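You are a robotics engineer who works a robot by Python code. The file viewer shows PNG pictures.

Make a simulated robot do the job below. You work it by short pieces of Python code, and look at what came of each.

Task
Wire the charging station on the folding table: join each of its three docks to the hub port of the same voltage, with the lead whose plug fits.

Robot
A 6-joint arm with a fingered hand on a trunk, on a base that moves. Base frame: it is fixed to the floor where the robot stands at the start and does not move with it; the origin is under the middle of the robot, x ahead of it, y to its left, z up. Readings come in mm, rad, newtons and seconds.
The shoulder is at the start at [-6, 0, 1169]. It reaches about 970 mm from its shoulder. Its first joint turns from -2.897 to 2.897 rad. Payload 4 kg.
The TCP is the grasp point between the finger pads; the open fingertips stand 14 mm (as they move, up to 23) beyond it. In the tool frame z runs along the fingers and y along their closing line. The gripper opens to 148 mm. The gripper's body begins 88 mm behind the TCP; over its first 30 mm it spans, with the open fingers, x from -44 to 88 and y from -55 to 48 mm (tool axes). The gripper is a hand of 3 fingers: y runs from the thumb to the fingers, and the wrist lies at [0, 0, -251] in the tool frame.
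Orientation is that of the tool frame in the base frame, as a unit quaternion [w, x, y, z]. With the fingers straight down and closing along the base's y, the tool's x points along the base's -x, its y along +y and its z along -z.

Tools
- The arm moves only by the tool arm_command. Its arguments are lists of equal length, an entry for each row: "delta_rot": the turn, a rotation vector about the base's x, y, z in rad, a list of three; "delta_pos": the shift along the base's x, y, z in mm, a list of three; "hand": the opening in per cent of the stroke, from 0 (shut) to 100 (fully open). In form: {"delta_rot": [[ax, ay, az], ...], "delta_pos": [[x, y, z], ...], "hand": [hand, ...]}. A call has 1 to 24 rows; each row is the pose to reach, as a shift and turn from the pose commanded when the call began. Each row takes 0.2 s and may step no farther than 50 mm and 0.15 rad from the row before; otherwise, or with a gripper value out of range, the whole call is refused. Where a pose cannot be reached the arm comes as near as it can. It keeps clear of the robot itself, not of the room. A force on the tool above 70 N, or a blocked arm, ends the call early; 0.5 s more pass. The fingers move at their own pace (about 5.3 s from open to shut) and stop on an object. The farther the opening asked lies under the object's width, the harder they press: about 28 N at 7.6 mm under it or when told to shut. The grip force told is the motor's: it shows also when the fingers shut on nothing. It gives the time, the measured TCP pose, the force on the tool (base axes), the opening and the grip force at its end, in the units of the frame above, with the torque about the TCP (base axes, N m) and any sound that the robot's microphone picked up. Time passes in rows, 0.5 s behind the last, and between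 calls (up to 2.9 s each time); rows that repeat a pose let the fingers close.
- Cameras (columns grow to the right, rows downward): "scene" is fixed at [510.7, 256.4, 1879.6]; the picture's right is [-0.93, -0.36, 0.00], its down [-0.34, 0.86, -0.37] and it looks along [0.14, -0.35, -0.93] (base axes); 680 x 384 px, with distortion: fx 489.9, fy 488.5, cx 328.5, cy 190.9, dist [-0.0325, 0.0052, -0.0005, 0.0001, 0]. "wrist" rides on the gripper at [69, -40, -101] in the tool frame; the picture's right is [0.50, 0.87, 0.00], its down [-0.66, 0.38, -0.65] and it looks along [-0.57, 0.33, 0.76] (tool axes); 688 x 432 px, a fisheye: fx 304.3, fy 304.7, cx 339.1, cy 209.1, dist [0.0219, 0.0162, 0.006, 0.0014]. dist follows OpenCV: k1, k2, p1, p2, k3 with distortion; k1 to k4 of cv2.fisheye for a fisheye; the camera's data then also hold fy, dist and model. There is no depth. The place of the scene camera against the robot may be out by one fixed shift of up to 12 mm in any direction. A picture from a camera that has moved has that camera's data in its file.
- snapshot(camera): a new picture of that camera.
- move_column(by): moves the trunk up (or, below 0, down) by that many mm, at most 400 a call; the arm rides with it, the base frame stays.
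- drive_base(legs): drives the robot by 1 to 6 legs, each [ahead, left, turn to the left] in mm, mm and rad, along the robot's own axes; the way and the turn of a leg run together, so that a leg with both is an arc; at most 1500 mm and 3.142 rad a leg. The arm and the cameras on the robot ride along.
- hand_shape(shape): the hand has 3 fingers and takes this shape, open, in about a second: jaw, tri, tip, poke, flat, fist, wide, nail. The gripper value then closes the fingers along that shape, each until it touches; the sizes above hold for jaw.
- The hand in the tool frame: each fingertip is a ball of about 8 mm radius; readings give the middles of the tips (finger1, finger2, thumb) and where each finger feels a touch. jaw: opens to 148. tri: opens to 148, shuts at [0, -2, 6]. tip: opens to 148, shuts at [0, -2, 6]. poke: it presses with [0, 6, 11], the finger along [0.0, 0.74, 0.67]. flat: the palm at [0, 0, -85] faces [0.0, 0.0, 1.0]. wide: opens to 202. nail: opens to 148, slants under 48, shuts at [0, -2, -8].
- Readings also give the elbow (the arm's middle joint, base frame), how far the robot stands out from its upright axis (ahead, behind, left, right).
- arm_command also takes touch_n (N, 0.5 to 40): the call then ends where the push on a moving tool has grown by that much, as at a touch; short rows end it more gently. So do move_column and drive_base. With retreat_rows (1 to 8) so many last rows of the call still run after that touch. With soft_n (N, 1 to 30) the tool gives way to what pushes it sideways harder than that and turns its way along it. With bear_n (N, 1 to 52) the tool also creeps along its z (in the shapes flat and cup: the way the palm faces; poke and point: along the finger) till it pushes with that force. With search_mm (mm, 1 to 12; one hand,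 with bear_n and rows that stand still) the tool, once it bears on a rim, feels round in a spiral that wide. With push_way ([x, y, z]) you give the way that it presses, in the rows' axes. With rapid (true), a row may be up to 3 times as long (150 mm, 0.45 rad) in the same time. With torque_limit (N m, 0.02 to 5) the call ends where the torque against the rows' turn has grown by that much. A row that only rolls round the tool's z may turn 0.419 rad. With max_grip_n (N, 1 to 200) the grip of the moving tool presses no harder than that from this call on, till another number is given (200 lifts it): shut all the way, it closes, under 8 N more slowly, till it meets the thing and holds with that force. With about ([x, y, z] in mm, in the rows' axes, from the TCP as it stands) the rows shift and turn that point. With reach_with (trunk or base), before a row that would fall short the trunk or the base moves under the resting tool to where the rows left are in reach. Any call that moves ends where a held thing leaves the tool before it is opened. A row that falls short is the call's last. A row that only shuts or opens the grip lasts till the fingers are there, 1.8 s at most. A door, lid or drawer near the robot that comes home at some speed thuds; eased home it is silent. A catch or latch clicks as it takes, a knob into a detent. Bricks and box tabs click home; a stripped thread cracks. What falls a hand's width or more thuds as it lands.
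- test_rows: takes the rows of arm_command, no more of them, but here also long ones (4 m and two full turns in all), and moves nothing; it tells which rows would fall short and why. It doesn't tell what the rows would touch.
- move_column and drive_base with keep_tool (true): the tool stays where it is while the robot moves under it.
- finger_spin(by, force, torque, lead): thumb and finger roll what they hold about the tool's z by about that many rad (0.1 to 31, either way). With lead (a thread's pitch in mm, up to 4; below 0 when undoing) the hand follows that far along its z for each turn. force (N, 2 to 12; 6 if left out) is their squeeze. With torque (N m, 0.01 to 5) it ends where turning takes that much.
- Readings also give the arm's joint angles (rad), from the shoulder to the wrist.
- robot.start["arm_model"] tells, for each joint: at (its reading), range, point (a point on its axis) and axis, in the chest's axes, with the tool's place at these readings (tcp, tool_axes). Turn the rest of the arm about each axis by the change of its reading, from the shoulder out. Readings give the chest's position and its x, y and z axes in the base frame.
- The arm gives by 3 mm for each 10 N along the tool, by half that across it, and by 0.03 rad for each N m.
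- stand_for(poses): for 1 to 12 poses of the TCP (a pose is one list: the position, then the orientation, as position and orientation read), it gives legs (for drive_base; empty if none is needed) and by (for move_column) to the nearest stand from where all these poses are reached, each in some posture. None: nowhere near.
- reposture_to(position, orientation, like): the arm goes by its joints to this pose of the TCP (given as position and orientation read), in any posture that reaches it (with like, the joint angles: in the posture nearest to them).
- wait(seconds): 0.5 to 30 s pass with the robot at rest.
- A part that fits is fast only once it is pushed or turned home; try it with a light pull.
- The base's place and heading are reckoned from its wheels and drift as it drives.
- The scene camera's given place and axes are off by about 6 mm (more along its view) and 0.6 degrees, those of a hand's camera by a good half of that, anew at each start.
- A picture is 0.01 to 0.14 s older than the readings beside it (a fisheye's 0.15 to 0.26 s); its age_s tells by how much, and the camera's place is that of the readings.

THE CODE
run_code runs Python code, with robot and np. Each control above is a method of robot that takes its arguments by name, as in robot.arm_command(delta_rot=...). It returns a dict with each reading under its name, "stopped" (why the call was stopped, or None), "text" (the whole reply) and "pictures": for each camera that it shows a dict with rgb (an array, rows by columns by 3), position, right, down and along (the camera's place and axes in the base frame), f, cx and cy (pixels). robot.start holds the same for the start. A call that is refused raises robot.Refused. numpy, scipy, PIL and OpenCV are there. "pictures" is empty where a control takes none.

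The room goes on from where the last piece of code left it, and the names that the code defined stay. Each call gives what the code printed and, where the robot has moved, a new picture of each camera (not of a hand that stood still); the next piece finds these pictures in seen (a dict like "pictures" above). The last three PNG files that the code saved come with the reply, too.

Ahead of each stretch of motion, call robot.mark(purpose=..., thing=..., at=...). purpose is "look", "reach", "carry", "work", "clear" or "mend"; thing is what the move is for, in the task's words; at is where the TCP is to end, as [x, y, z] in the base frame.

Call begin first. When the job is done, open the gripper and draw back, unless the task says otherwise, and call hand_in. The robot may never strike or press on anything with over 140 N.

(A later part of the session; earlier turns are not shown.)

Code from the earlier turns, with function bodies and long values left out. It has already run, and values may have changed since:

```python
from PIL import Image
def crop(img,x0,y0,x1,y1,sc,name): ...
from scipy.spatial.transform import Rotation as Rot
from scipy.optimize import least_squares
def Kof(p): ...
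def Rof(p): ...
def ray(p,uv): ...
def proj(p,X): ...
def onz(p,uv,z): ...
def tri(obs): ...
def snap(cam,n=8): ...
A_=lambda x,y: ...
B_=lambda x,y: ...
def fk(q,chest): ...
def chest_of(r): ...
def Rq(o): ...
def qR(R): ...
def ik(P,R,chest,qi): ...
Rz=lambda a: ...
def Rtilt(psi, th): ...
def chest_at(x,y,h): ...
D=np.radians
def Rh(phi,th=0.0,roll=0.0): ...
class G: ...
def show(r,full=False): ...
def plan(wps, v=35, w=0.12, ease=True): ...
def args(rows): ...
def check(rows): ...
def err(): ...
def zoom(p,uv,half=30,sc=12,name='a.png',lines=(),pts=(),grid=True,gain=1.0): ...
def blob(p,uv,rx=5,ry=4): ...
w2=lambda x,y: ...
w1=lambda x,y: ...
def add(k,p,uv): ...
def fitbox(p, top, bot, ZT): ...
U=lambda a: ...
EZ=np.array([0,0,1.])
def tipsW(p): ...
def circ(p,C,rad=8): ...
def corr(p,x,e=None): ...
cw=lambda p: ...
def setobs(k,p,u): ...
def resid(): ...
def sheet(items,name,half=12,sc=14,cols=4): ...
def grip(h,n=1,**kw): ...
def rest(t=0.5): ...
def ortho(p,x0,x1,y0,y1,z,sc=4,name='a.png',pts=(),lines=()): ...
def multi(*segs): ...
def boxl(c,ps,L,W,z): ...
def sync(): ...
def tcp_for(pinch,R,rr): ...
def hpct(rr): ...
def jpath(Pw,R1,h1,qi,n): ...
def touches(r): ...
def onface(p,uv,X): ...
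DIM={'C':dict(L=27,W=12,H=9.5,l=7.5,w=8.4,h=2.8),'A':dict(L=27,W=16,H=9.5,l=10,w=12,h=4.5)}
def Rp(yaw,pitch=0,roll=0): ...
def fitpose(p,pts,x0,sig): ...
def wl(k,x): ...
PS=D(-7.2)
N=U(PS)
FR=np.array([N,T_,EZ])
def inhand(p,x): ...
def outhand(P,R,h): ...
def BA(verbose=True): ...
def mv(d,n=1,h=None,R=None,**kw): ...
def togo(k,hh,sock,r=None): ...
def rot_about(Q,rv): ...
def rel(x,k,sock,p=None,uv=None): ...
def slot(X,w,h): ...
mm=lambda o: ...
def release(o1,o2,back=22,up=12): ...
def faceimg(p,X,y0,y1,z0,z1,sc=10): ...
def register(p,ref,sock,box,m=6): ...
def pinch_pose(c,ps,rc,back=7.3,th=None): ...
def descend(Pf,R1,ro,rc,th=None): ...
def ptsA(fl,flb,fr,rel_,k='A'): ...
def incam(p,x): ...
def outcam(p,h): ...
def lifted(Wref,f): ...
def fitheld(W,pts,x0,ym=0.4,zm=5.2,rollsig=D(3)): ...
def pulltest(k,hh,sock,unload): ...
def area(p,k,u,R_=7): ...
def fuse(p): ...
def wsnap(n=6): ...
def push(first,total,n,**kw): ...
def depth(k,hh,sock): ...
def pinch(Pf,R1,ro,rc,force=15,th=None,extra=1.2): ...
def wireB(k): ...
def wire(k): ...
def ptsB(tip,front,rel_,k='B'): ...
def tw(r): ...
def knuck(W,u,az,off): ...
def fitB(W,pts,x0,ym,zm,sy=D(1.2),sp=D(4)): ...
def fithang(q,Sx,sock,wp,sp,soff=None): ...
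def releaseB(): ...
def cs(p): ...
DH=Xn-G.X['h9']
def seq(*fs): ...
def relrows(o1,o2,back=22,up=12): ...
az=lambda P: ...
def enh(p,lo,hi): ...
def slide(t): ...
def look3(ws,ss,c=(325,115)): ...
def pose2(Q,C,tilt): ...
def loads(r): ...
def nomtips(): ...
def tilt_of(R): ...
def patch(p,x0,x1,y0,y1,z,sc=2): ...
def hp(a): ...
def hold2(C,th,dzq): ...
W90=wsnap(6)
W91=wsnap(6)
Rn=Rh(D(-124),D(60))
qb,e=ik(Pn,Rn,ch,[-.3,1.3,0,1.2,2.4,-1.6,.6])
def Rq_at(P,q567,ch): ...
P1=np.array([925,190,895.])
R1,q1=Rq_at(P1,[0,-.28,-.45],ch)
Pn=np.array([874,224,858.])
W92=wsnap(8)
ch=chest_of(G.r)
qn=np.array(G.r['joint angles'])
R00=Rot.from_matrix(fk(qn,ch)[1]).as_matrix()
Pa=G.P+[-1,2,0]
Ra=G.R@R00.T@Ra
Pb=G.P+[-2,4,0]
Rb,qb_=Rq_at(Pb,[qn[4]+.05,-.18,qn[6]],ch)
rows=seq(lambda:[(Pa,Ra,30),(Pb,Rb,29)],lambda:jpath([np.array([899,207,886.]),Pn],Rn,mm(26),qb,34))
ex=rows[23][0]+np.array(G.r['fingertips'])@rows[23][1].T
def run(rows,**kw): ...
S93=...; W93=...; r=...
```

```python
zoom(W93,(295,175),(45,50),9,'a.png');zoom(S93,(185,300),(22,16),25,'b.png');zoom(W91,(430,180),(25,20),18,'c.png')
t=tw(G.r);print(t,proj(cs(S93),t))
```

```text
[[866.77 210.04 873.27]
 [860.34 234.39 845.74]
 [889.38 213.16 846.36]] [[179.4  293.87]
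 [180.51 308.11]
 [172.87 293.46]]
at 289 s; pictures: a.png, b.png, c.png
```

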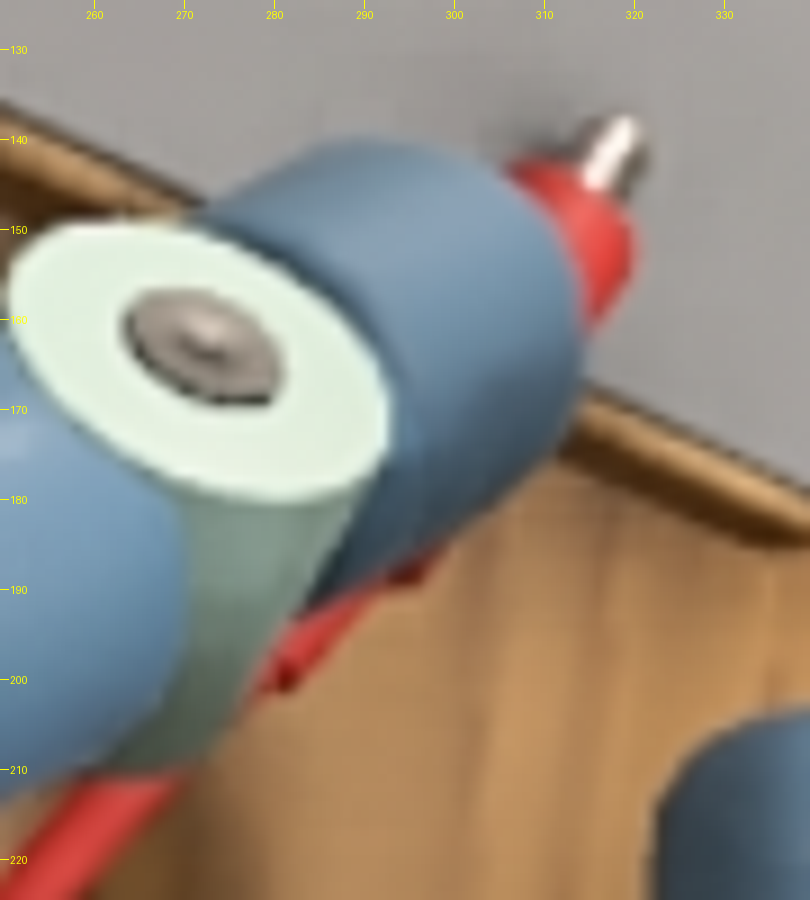

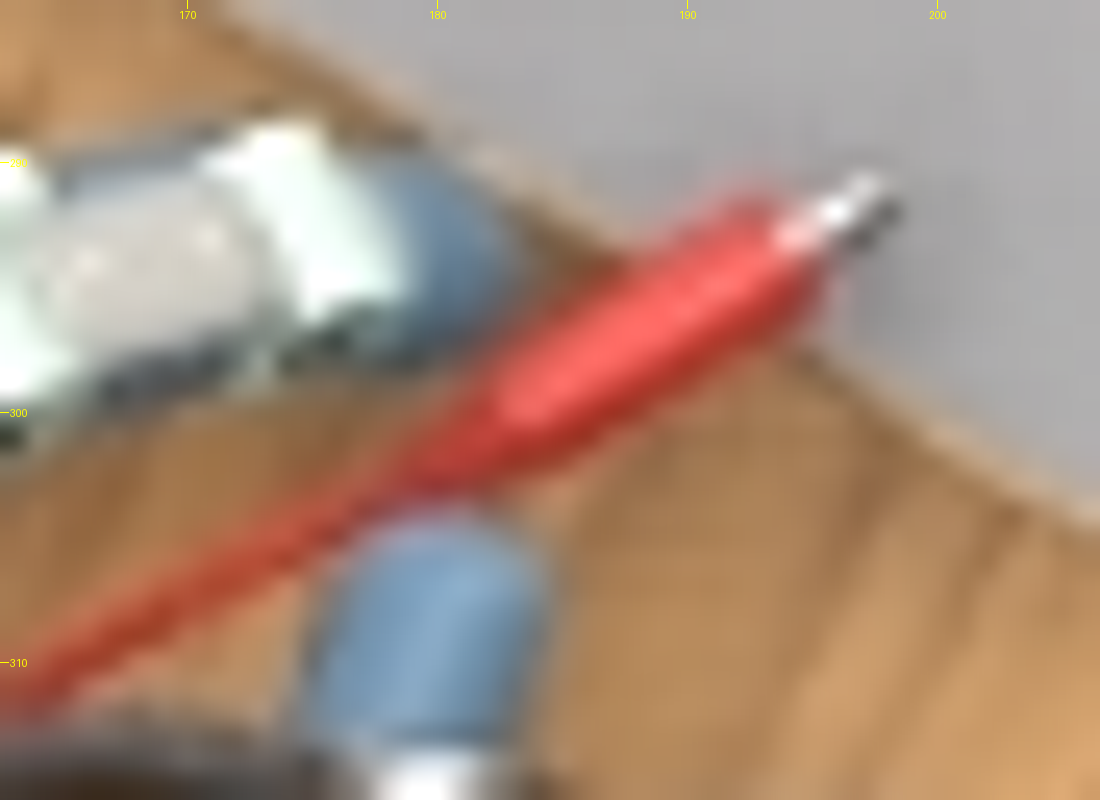

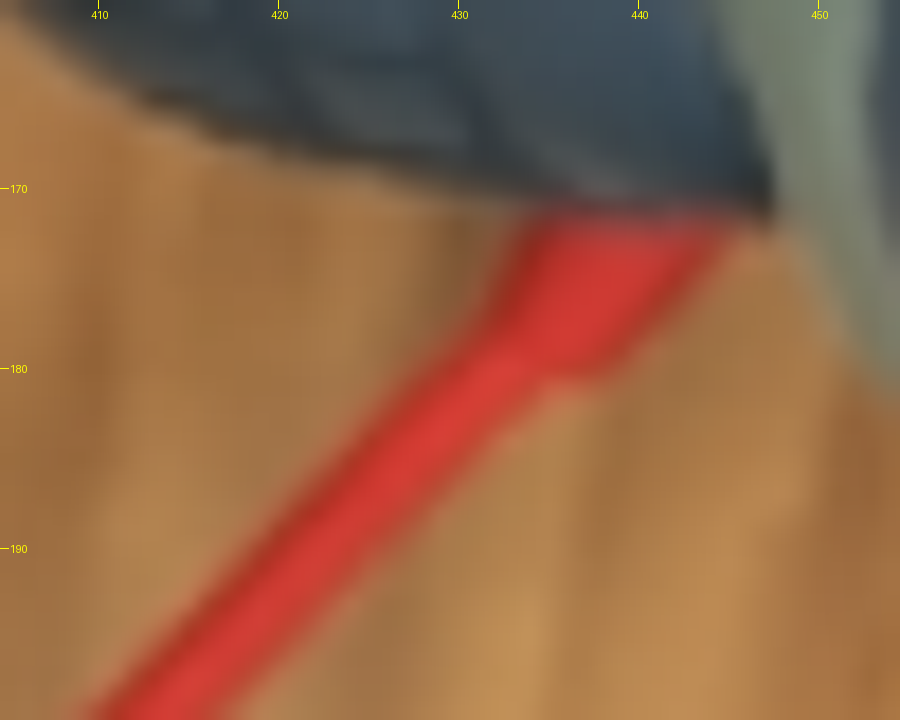

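```python
DIM['B2']=dict(L=28,W=11,H=11,l=9.8,w=5.5,h=5.5)
def fitround(obs,x0,extra=None):
    def f(x):
        a=Rp(x[3],x[4])[:,0];o=[]
        for p,s,uv,sg in obs: o+=list((proj(p,x[:3]+a*s)-uv)/sg)
        return np.r_[o,extra(x) if extra else []]
    o=least_squares(f,x0);print(o.x[:3],np.degrees(o.x[3:]),o.fun.round(1));return np.r_[o.x,0]
so=np.array([-.15,.4]);a_=cw(W93);s_=cs(S93)
obs=[(a_,9.8,(317.7,141),.7),(a_,0,(312.3,149.8),1.2),(a_,-38,(279,197.5),1.),(cw(W91),-38,(434.5,178.5),1.5)]+[(s_,s,np.array(u)-so,.4) for s,u in [(9.8,(197.8,291.2)),(0,(193.7,293.5)),(-28,(182.8,299.8)),(-38,(178.6,302.5))]]
xB=fitround(obs,[858,195,820,D(-125),-.1])
E1,E2=[onz(a_,np.array(u,float),812.7) for u in [(250,135),(339,178)]];print(E1,E2)
en=np.cross(EZ,(E1-E2));en/=np.linalg.norm(en);print(en,[( (xB[:3]+Rp(*xB[3:])[:,0]*s-E1)@en).round(1) for s in (0,-21,-28)])
zoom(a_,(295,175),(45,50),9,'a.png',lines=wl('B2',xB))
print([onz(a_,np.array(u,float),z) for u,z in [((250,148),801.4),((313,175),801.4)]])
```

```text
[856.22 194.98 816.11] [-126.04    5.77] [ 0.5 -2.2 -1.1 -0.4 -0.  -1.7 -2.   2.2  1.6  1.4  1.5  1.5 -0.8  2.5 -1.   1.8]
[895.43 196.97 812.7 ] [826.58 205.73 812.7 ]
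[ 0.13  0.99 -0.  ] [np.float64(-6.9), np.float64(11.4), np.float64(17.5)]
[array([887.72, 199.97, 801.4 ]), array([839.1 , 205.36, 801.4 ])]
at 289 s; pictures: a.png
```

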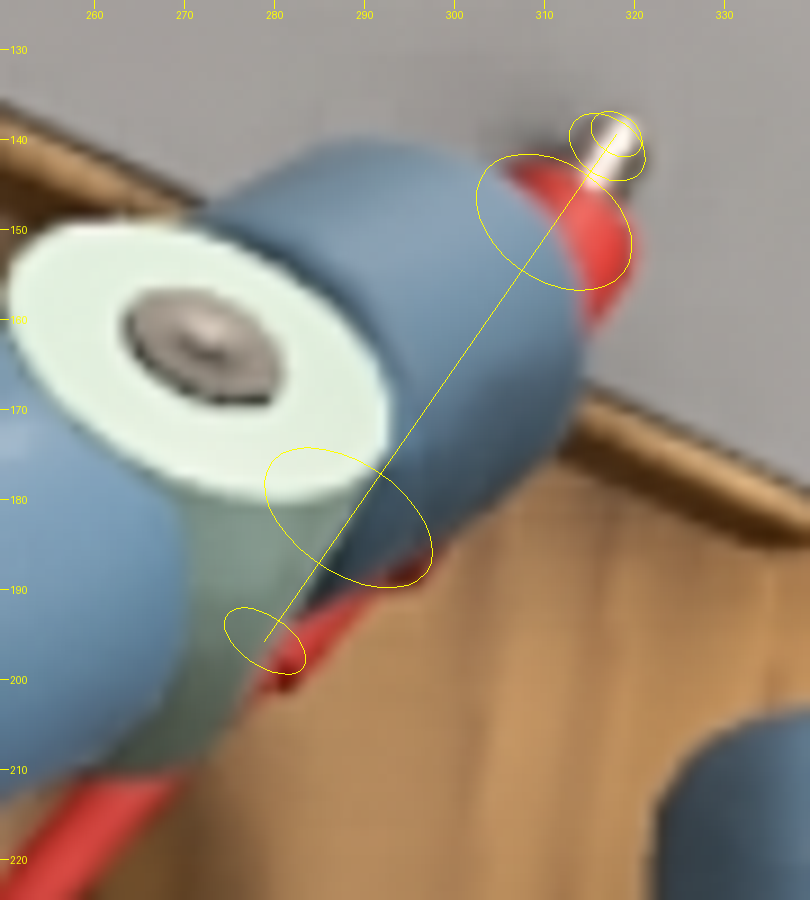

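```python
def fit2(obsw,obss,x0,zc=818.2):
    def f(x):
        a=Rp(x[3],x[4])[:,0];o=[]
        for p,s,uv,sg in obsw: o+=list((proj(p,x[:3]+a*s)-uv)/sg)
        for p,s,uv,sg in obss: o+=list((proj(p,x[:3]+a*s)+x[5:7]-uv)/sg)
        se=-((x[:3]-E1)@en)/(a@en)
        return np.r_[o,x[5:7]/1.0,((x[:3]+a*se)[2]-zc)/.7]
    o=least_squares(f,np.r_[x0[:5],0,0]);print(o.x[:3],np.degrees(o.x[3:5]),o.x[5:],o.fun.round(1));return np.r_[o.x[:5],0]
obs[2]=(a_,-38,(279,198),1.)
xB=fit2(obs[:4],obs[4:],xB);ax=Rp(*xB[3:])[:,0]
Mid=xB[:3]-ax*24+U(xB[3]-np.pi/2)*2;print(Mid,(Mid-E1)@en)
Rg=Rh(D(-117),D(63));ho=hpct(20)
Pf=tcp_for([Mid[0],Mid[1],821.5],Rg,14.2);print(Pf)
r=run(plan([(Pf+[1,2,15],Rg,ho)],v=9)+[(Pf+EZ*z,Rg,ho) for z in (10,6,3,0)],touch_n=3);rest();t=tw(G.r);print(t,(t-E1)@en,touches(G.r),G.r['mean force'])
W94=wsnap(8);S94,_=snap('scene');zoom(cw(W94),(320,180),(60,60),8,'a.png',lines=wl('B2',xB));zoom(S94,(185,300),(22,16),25,'b.png');print(proj(cs(S94),t))
```

```text
[855.77 195.48 816.08] [-125.38    4.82] [-0.25 -1.05] [ 1.3 -1.  -0.7  0.5  0.3 -0.3 -1.4  2.3  1.  -0.6  1.1 -0.4 -1.   1.  -1.1  0.5 -0.3 -1.  -2.1]
[867.98 216.13 818.09] 15.544868168961084
[868.95 218.02 830.55]
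[[862.8  203.55 847.66]
 [853.26 224.5  820.36]
 [883.05 209.07 820.37]] [ 2.41 21.98 10.43] [] [-0.14, 0.34, -0.58]
[[185.98 293.77]
 [188.94 306.69]
 [179.94 294.84]]
at 291 s; pictures: scene, wrist, a.png, b.png
```

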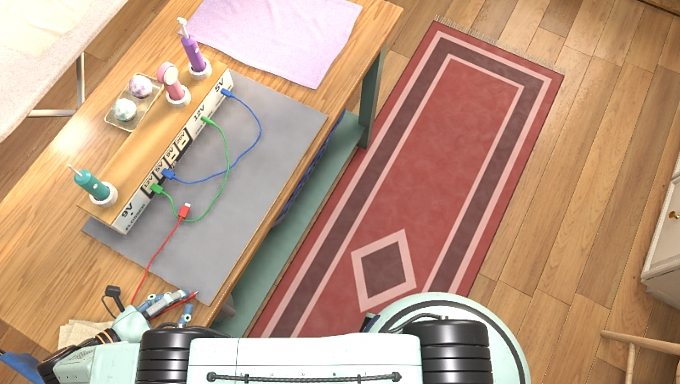

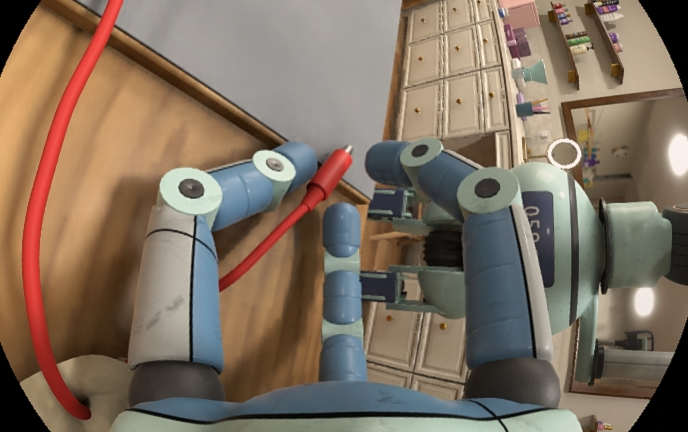

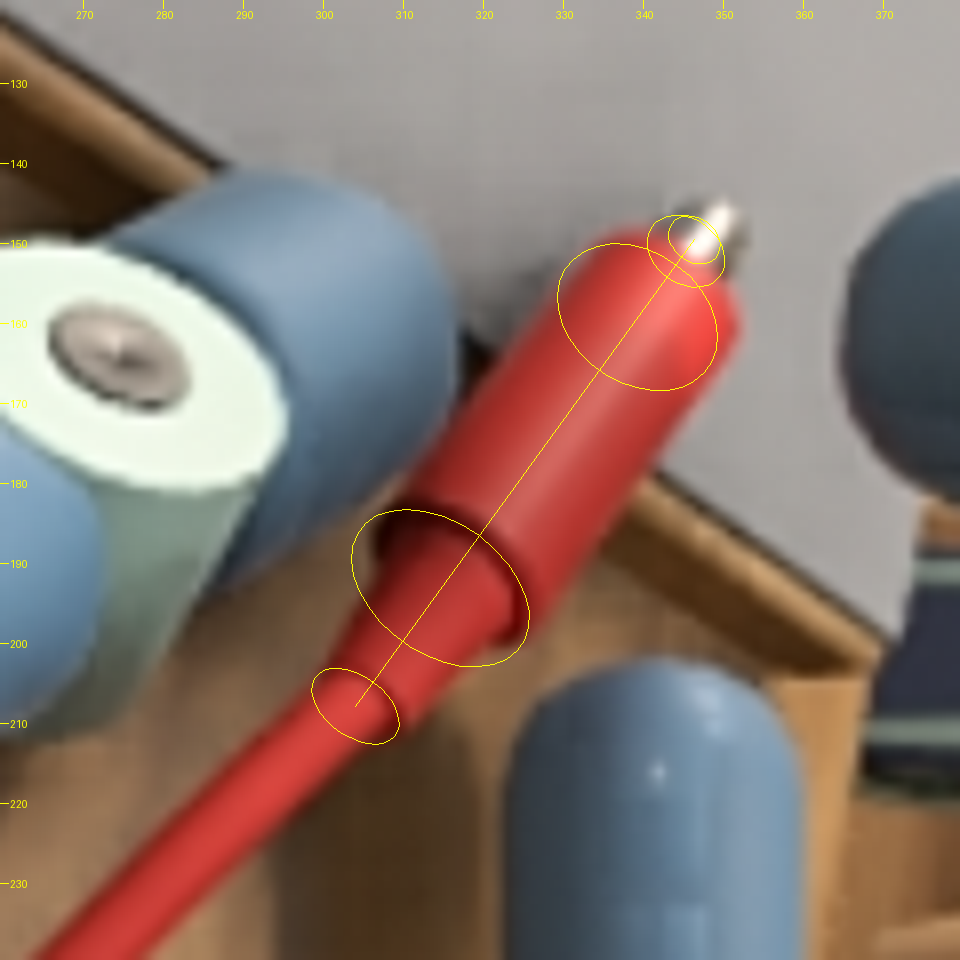

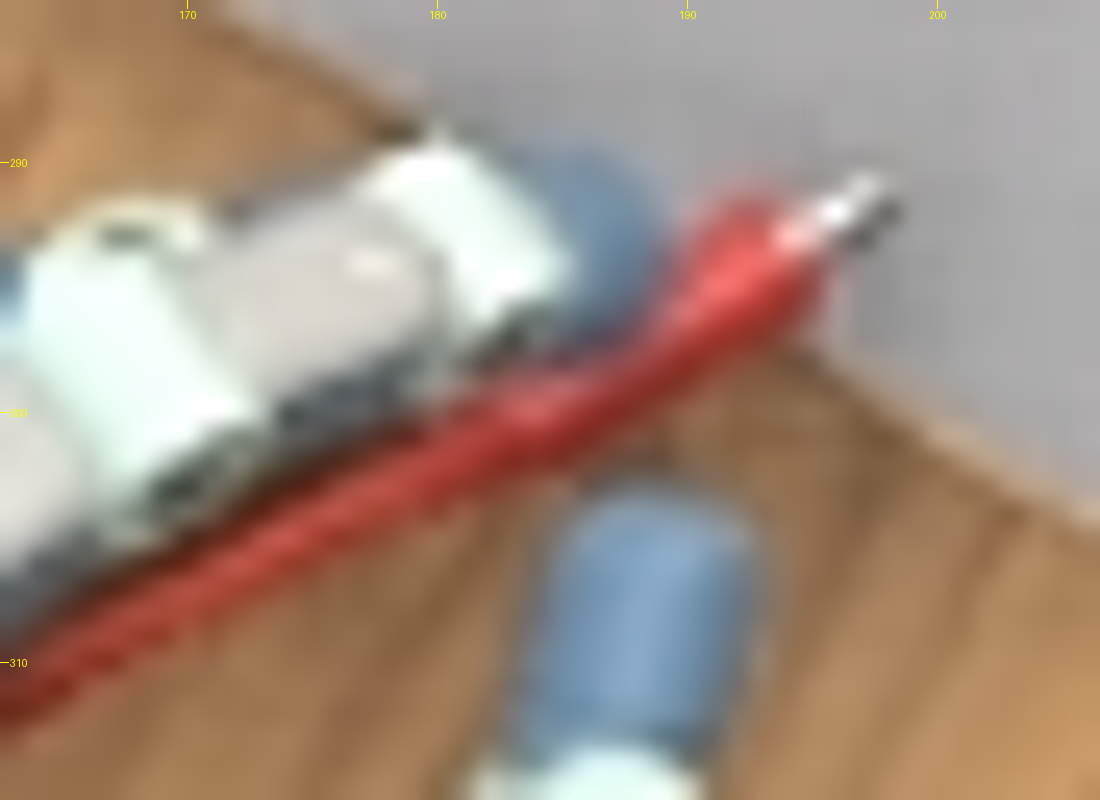

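```python
b_=cw(W94)
o94=[(b_,9.8,(348.3,148.8),.7),(b_,0,(342.3,157.3),.8),(b_,-28,(316.5,191.5),.7),(b_,-38,(306,206.3),.7)]
for ob in [obs[:4]+o94,o94]:
    xB=fit2(ob,obs[4:],xB);print((tw(G.r)-xB[:3])@Rp(*xB[3:]))
print([(onz(b_,np.array(u,float),812.7)-E1)@en for u in [(260,120),(288,139.5),(343,178),(371,199.5)]])
print(tri([(b_,(371,199.5)),(a_,(346.5,181.5)),(cw(W91),(510,142)),(cw(W90),(611,21))]))
```

```text
[855.74 195.09 816.99] [-125.77    5.16] [-0.21 -0.78] [ 2.9 -2.1  0.3 -0.2  1.5 -1.5 -1.3  2.5 -0.7 -0.1 -2.1  1.4 -0.5  0.6 -0.4  0.1  1.2 -0.5  1.2 -0.3 -1.1  0.9 -1.2  0.3 -0.2 -0.8 -0.7]
[[-13.71   0.79  29.55]
 [-22.62 -19.2    1.35]
 [-27.5   13.99   0.91]]
[855.77 194.95 817.56] [-125.72    4.53] [-0.17 -0.69] [ 0.7 -0.8 -1.   0.8  0.1  0.2 -0.  -0.3  1.1 -0.6  1.1 -0.4 -1.   0.9 -1.2  0.3 -0.2 -0.7 -0. ]
[[-13.43   0.69  29.12]
 [-22.67 -19.3    1.01]
 [-27.52  13.9    0.63]]
[np.float64(-0.7396675509816394), np.float64(-0.7050639079697822), np.float64(-0.9049981444639039), np.float64(-0.18257892582142793)]
(array([815.29, 205.  , 809.71]), [0.1, 0.7, 0.8, 1.3])
at 291 s; pictures: none, as the robot has not moved
```

```python
P=G.P.copy();R=G.R;fw=U(D(-117))*.8
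r=run([(P+fw*min(1,z/4)-EZ*z,R,G.h) for z in (3,5.5,7.5,9.2)],touch_n=4);t=tw(r);print(t,(t-xB[:3])@Rp(*xB[3:]),touches(r),r['wrist_force'])
if t[1:,2].mean()<813:
    r=grip(0,2,max_grip_n=16);rest();show(G.r);print((tw(G.r)-xB[:3])@Rp(*xB[3:]))
W95=wsnap(8);zoom(cw(W95),(330,180),(60,60),8,'a.png',lines=wl('B2',xB))
```

```text
STOPPED: stopped in row 4: the force on the tool changed by as much as was asked; the commanded pose now lies on the row's line, as far along as the tool got
[[862.85 204.76 838.49]
 [853.23 225.78 811.28]
 [882.33 209.75 811.87]] [[-13.71   0.02  19.91]
 [-22.98 -20.06  -8.12]
 [-26.99  12.92  -7.85]] [None, None, array([882.5, 199.9, 809.9])] [0.4, 3.3, -0.4]
time: 294.9
position: [868.7, 217.6, 823.4]
orientation: [0.502, 0.617, -0.588, 0.149]
wrist_force: [-0.1, 0.5, 2.0]
mean force: [-0.15, -0.2, 1.07]
torque: [-0.06, 0.04, -0.02]
grip_width: 5.6
gripper_force: 11.6
fingertips: [[5.7, 3.0, 5.3], [-9.4, 6.7, 6.2], [0.8, -10.3, 6.1]]
touch: [[2.5, 2.1, 9.8], [-6.9, 3.2, 5.6], [-3.4, -6.2, 6.1]]
joint angles: [-0.374, 1.438, 0.0, 0.866, 2.485, -1.726, 0.576]
chest position: [341.3, 177.0, 1171.4]
[[-19.09  -1.35   7.7 ]
 [-20.88 -12.6   -2.92]
 [-23.8    7.01  -2.76]]
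at 295 s; pictures: scene, wrist, a.png
```

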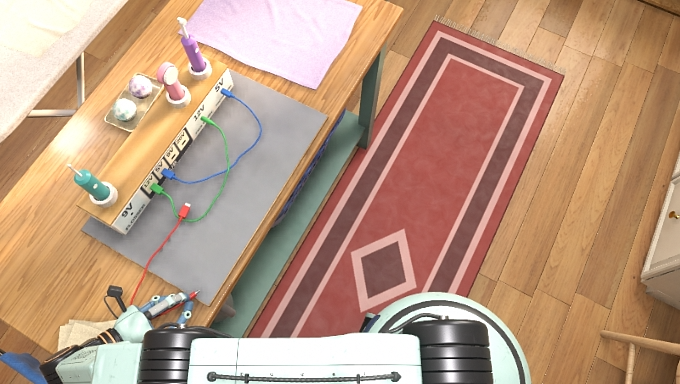

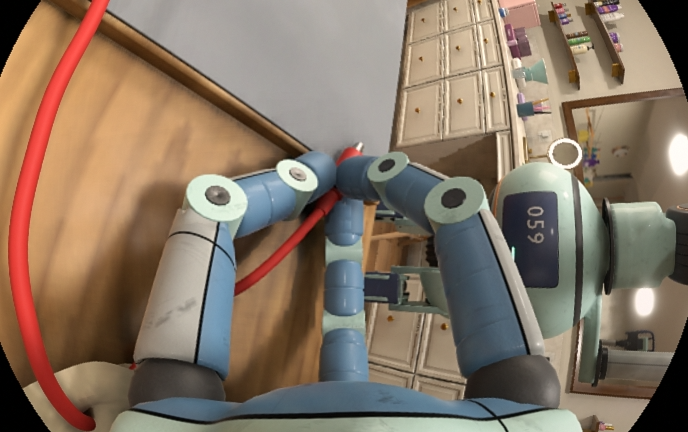

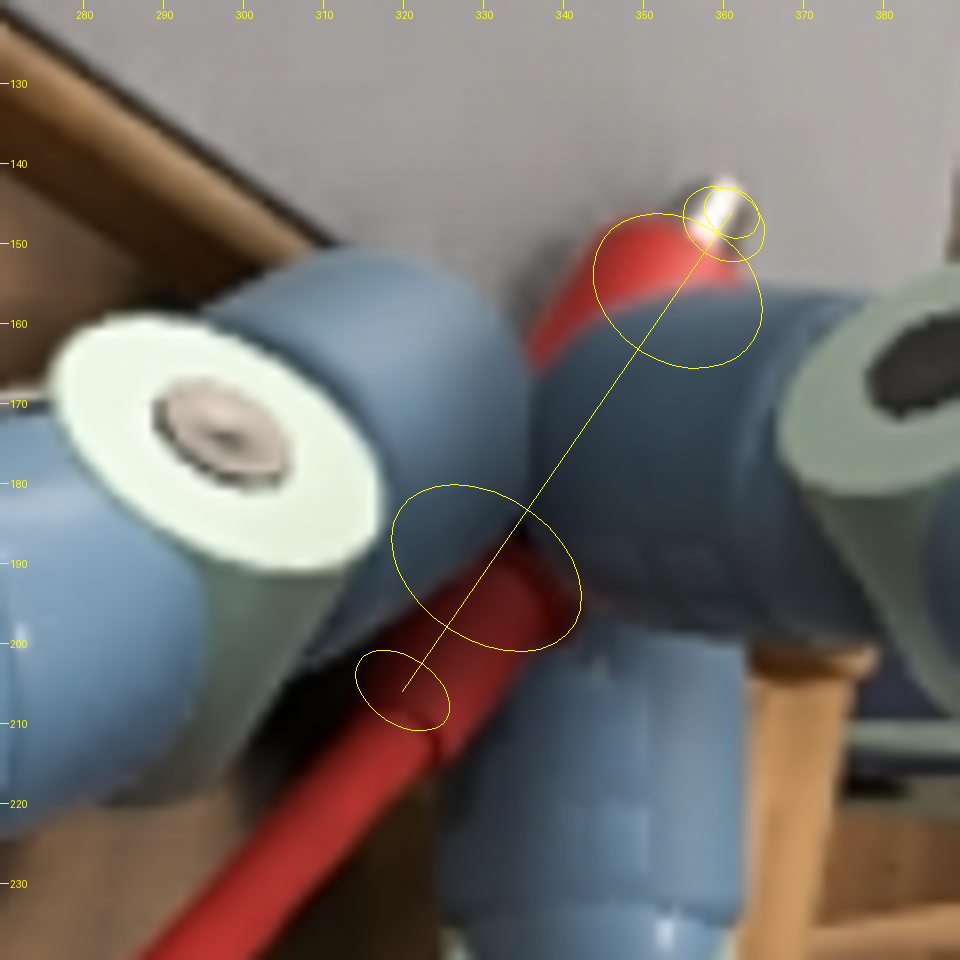

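```python
P=G.P.copy();R=G.R
robot.mark(purpose="carry",thing="red lead's round plug to the 9V dock",at=[1032,92,857])
rows=seq(lambda:[(P+[0,.5,4],R,0),(P+[0,0,10],R,0),(P+[0,-3,19],R,0)],lambda:plan([(np.array([872,200,860.]),Rh(D(-110),D(63)),0),(np.array([892,160,870.]),Rh(D(-82),D(63)),0)],v=12,w=.09))
r=run(rows);rest();show(G.r);W96=wsnap(6);S96,_=snap('scene');zoom(cw(W96),(330,180),(60,60),8,'a.png')
```

```text
time: 298.2
position: [894.3, 157.7, 870.4]
orientation: [0.435, 0.766, -0.374, 0.288]
wrist_force: [-0.6, -0.1, 0.0]
mean force: [0.27, 0.7, -0.29]
torque: [-0.01, 0.02, 0.02]
grip_width: 5.1
gripper_force: 16.5
fingertips: [[4.5, 1.4, 5.0], [-9.4, 6.7, 6.2], [0.8, -10.3, 6.1]]
touch: [[1.5, 0.2, 7.0], [-6.8, 3.5, 6.1], [-1.4, -6.3, 6.4]]
joint angles: [-0.386, 1.093, 0.0, 1.571, 1.979, -1.26, 0.621]
chest position: [341.5, 177.1, 1171.4]
at 298 s; pictures: scene, wrist, a.png
```

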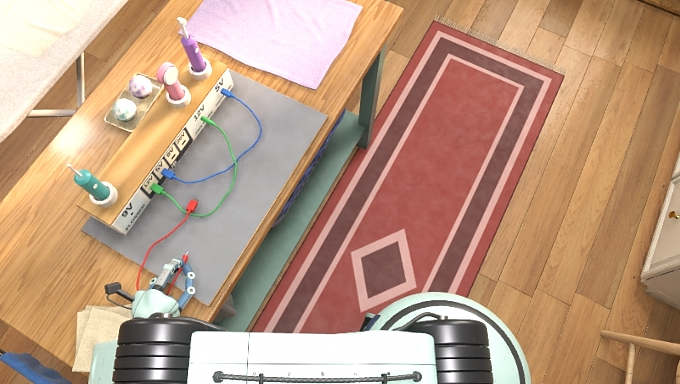

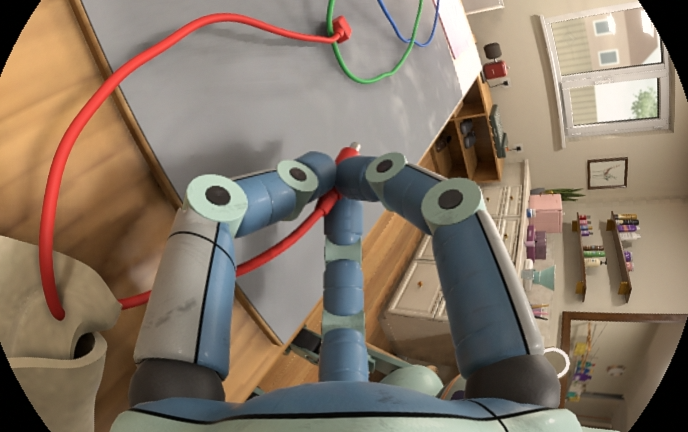

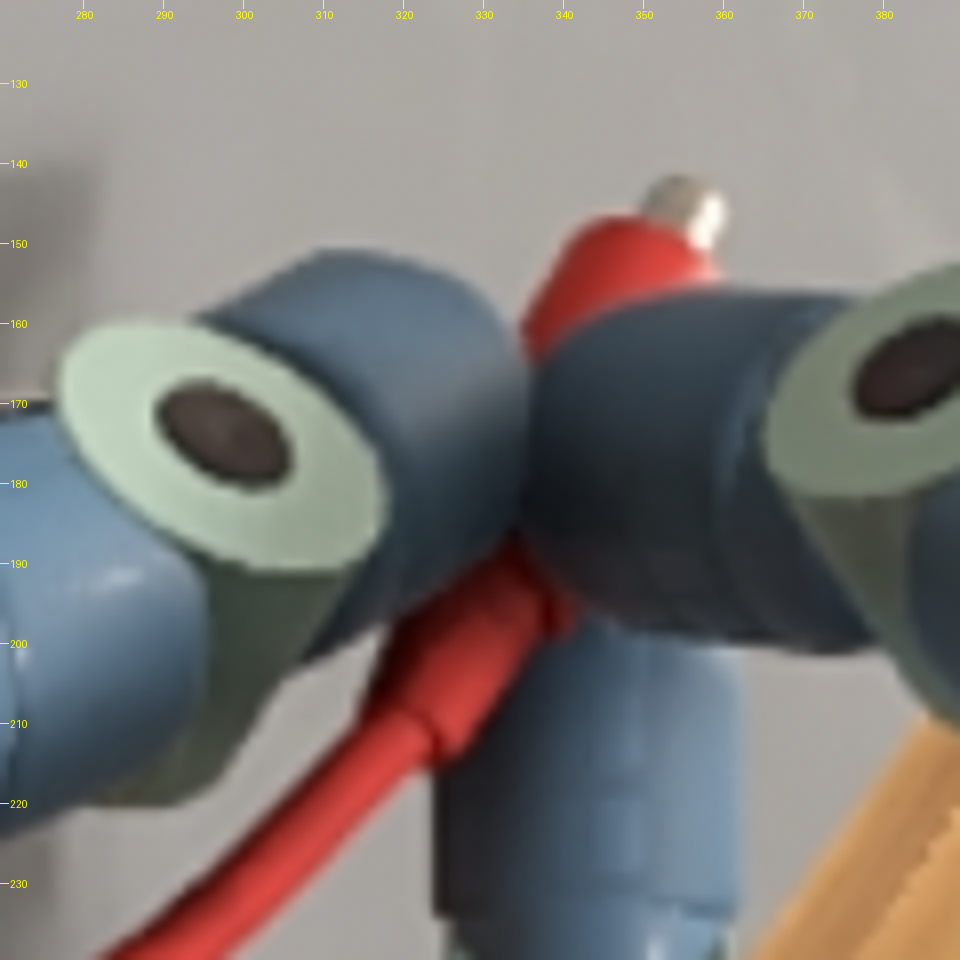

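```python
def fitcollet(W,pts,x0,Sx=None,sp=None):
    p=cw(W);T3=tipsW(W)
    def f(x):
        a=Rp(x[3],x[4])[:,0];o=[]
        for s,uv,sg in pts: o+=list((proj(p,x[:3]+a*s)-uv)/sg)
        dd=np.linalg.norm(np.cross(T3-x[:3],a),axis=1);o+=list((dd-dd.mean())/.6)
        if sp is not None:
            for s,uv in sp: o+=list((proj(cs(Sx),x[:3]+a*s)+x[5:7]-uv)/.35)
        return np.r_[o,x[5:7]/1.]
    o=least_squares(f,np.r_[x0[:5],0,0]);x=np.r_[o.x[:5],0];print('res',o.fun.round(1),'yaw,pitch',np.degrees(x[3:5]));print((T3-x[:3])@Rp(*x[3:]));return x
x=fitcollet(W96,[(9.8,(355.3,146),.4),(0,(349,156),.8),(-38,(320.3,210.5),.5)],np.r_[W96['P']+U(D(-85))*22,D(-85),0])
hB=inhand(W96,x)
Rd=Rh(PS+(D(-82)-x[3]),D(63)+x[4]);print(np.degrees(outhand(G.P,Rd,hB)[3:]))
xx=outhand(np.zeros(3),Rd,hB);Pd=G.X['d9']+DH*[1,1,0]-N*22-(xx[:3]+Rp(*xx[3:])@[9.8,0,0]);print(Pd)
rows=plan([(np.array([925,118,872.]),Rh(D(-50),D(64)),0),(np.array([962,98,868.]),Rh(D(-20),D(66)),0),(Pd-N*10+EZ*3,Rd,0),(Pd,Rd,0)],v=10,w=.09);print(len(rows),check(rows)[-1])
```

```text
res [-0.2 -0.4  0.4  0.9 -0.1 -0.2 -0.3 -0.   0.4  0.   0. ] yaw,pitch [-86.32   6.08]
[[-21.4    2.04   9.36]
 [-22.83  -9.76   0.34]
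 [-24.17  10.02   0.4 ]]
[-6.83 -0.02  0.84]
[996.54  95.27 858.47]
17 [ 0.17  1.07  2.   -0.13 -1.2   1.06  0.  ]
at 298 s; pictures: none, as the robot has not moved
```

```python
r=run(rows);rest();show(G.r);W97=wsnap(8);S97,_=snap('scene');zoom(cw(W97),(345,165),(60,60),8,'a.png',lines=wl('B2',outhand(W97['P'],W97['R'],hB))+[slot(G.X['d9'],6.7,6.7)]);zoom(S97,(140,240),(70,70),6,'b.png')
```

```text
time: 302.5
position: [997.4, 93.6, 859.7]
orientation: [0.159, 0.8, 0.194, 0.545]
wrist_force: [0.2, 0.2, 0.4]
mean force: [-0.01, 0.09, -0.51]
torque: [-0.02, -0.01, 0.0]
grip_width: 4.9
gripper_force: 15.9
fingertips: [[5.1, 3.1, 4.6], [-9.4, 6.7, 6.2], [0.8, -10.3, 6.1]]
touch: [[1.4, 0.0, 6.4], [-6.5, 3.3, 6.1], [-2.1, -6.6, 4.5]]
joint angles: [0.171, 1.068, 0.0, 1.993, -0.127, -1.196, 1.063]
chest position: [341.4, 177.1, 1171.4]
at 303 s; pictures: scene, wrist, a.png, b.png
```

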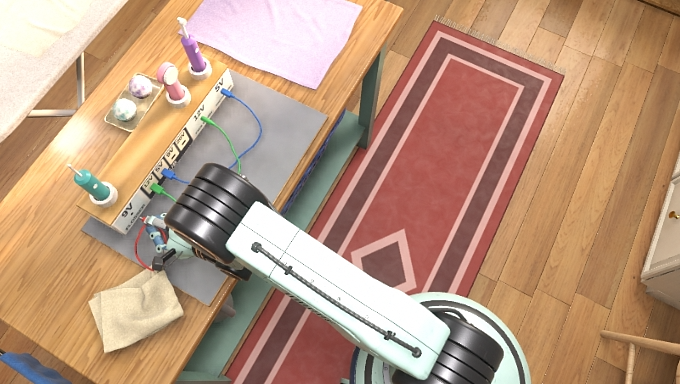

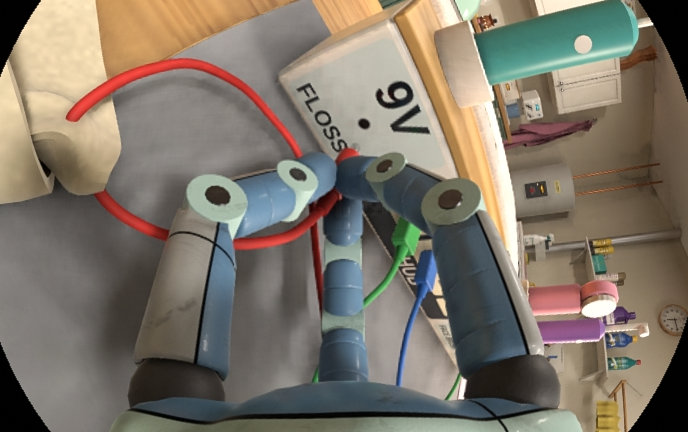

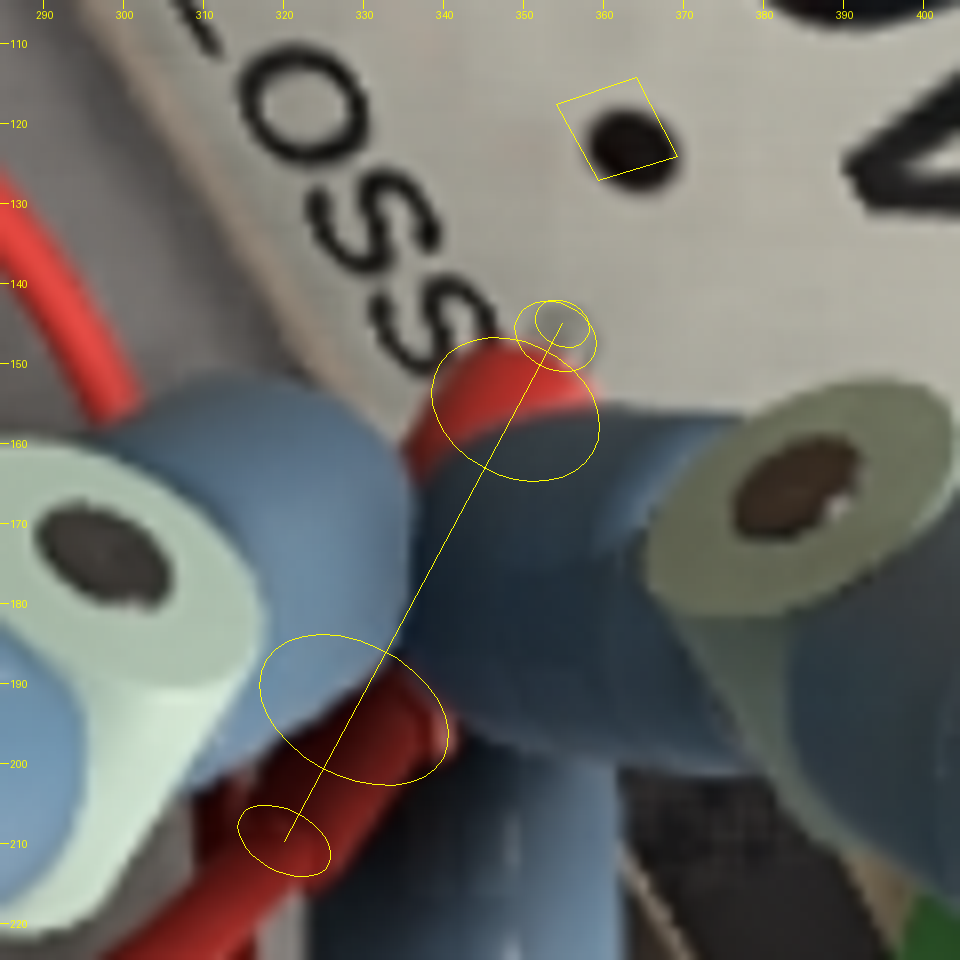

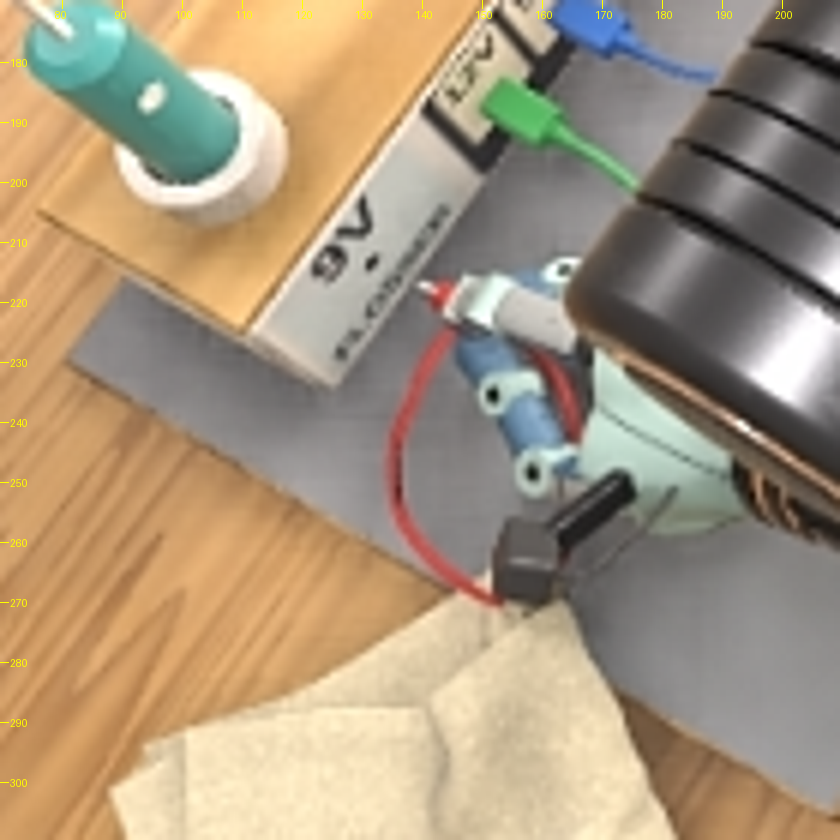

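```python
S97,_=snap('scene',16);uh=blob(W97,(364,124),9,9);us=blob(S97,(132,213),3,3);print(uh,us)
zoom(S97,(138,217),(12,10),40,'b.png');zoom(enh(W97,90,200),(357,138),(22,22),20,'a.png')
x=fitcollet(W97,[(9.8,(354.5,146.3),.4),(0,(348.8,156.3),.8),(-38,(321,211.3),.5)],outhand(W97['P'],W97['R'],hB));rel(x,'B2','d9',cw(W97),uh)
Xh,e=tri([(cw(W97),uh),(cs(S97),us)]);Xt,e2=tri([(cw(W97),(354.5,146.3)),(cs(S97),(139.3,217.8))]);print(Xh,e,Xt,e2,FR@(Xh-Xt),x[:3]+Rp(*x[3:])@[9.8,0,0],onz(cw(W97),uh,851.6))
```

```text
[363.58 123.41] [133.52 215.08]
res [-0.  -0.4  0.1  0.9  0.  -0.1  0.1  0.  -0.1  0.   0. ] yaw,pitch [-6.73  1.01]
[[-20.12   0.57   9.94]
 [-21.52  -9.91  -0.72]
 [-22.9    9.86  -0.37]]
tip->socket [23.29  1.03 -1.6 ] ypr [0.47 1.01 0.  ]
[1049.43   91.57  856.1 ] [0.2, 0.2] [1033.9    90.94  854.25] [1.9, 1.9] [15.34  2.56  1.85] [1033.42   89.18  853.46] [1057.11   87.02  851.6 ]
at 303 s; pictures: b.png, a.png
```

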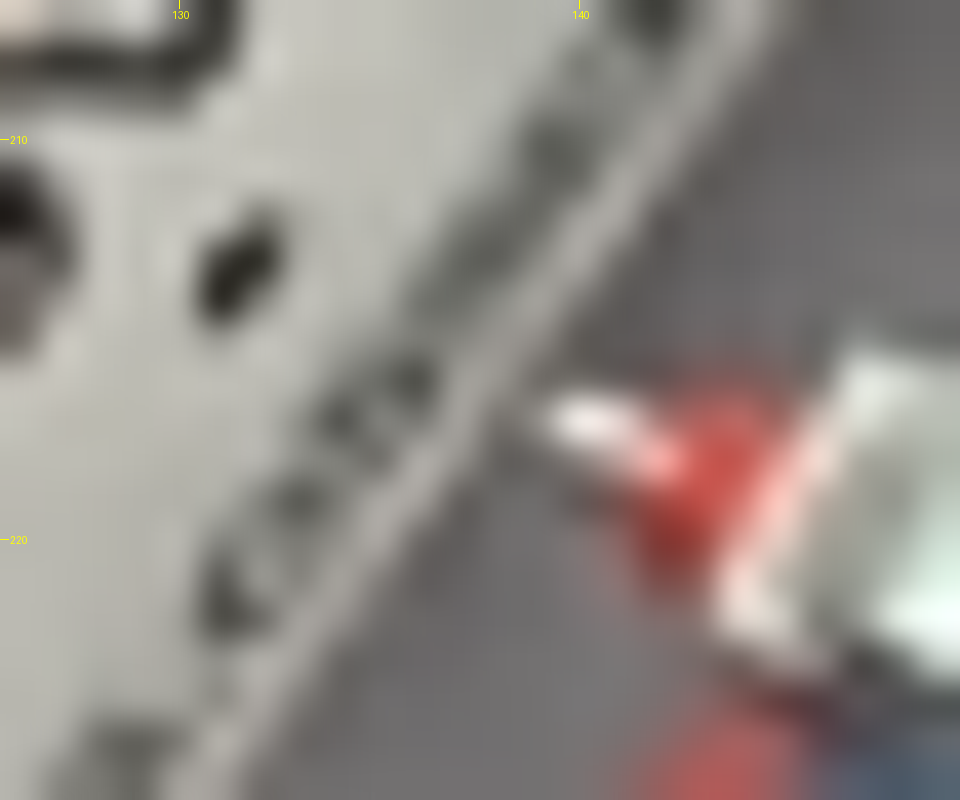

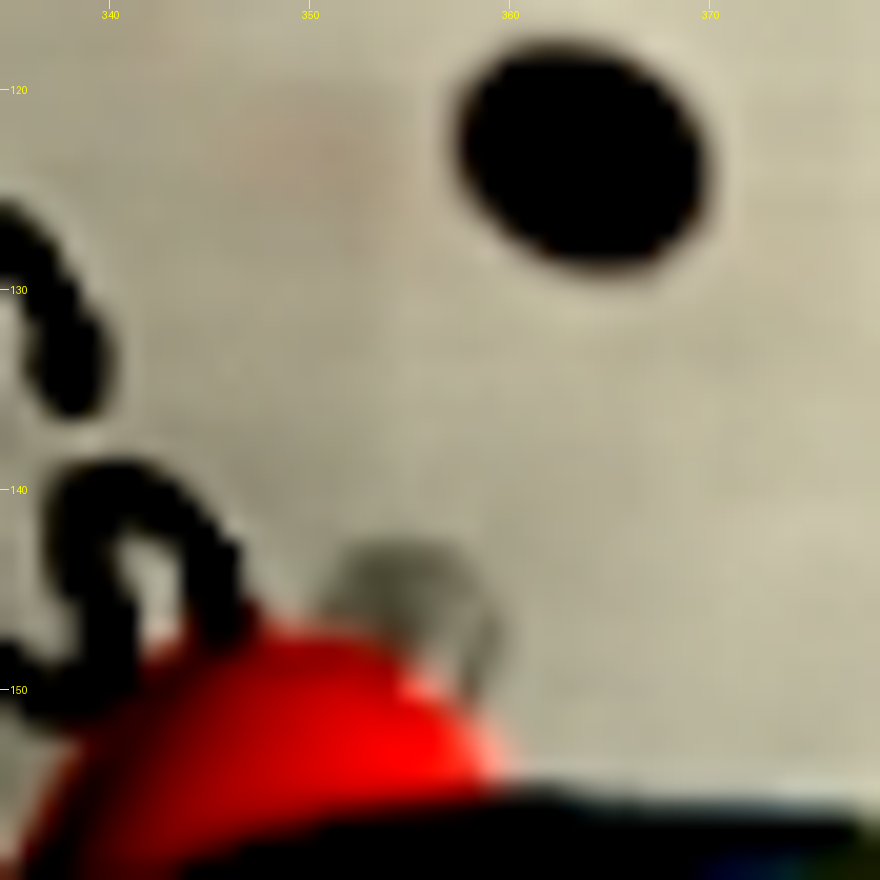

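```python
us=np.array([131.5,213.2]);ut=(355,146.6)
x=fitcollet(W97,[(9.8,ut,.4),(0,(349,156.3),.8),(-38,(321,211.3),.5)],x);hB=inhand(W97,x);tip=x[:3]+Rp(*x[3:])@[9.8,0,0]
Xh,e=tri([(cw(W97),uh),(cs(S97),us)]);Xt,e2=tri([(cw(W97),ut),(cs(S97),(139.2,217.3))]);e1=FR@(Xh-Xt)
Xz=onz(cw(W97),uh,851.6);e3=FR@(Xz-tip);print(Xh,e,Xt,e2,e1,e3)
ee=(e1+e3)/2;G.X['d9']=tip+ee@FR;print(G.X['d9'])
if np.abs(e1-e3).max()<2.5:
    off=FR@(W97['P']-G.P);print(off)
    mv(ee+off*.5-[5,0,0],4);rest();togo('B2',hB,'d9');W98=wsnap(8);S98,_=snap('scene',16)
    zoom(S98,(135,215),(12,10),40,'b.png');zoom(enh(W98,30,200),(352,150),(22,22),20,'a.png')
```

```text
res [-0.1 -0.5  0.3  1.2 -0.  -0.1 -0.   0.   0.   0.   0. ] yaw,pitch [-7.02  0.82]
[[-20.05   0.62   9.85]
 [-21.44  -9.87  -0.81]
 [-22.92   9.89  -0.45]]
[1057.57   87.96  851.84] [1.1, 1.1] [1035.01   89.92  853.64] [1.8, 1.8] [22.63  0.89 -1.8 ] [23.81  1.03 -2.05]
[1056.52   87.03  851.72]
[ 1.2  -1.45  1.52]
to go [ 5.25  0.88 -1.88] ypr [-0.16  0.76  0.1 ] F [-1.68  1.82 -1.03]
at 304 s; pictures: scene, wrist, b.png, a.png
```

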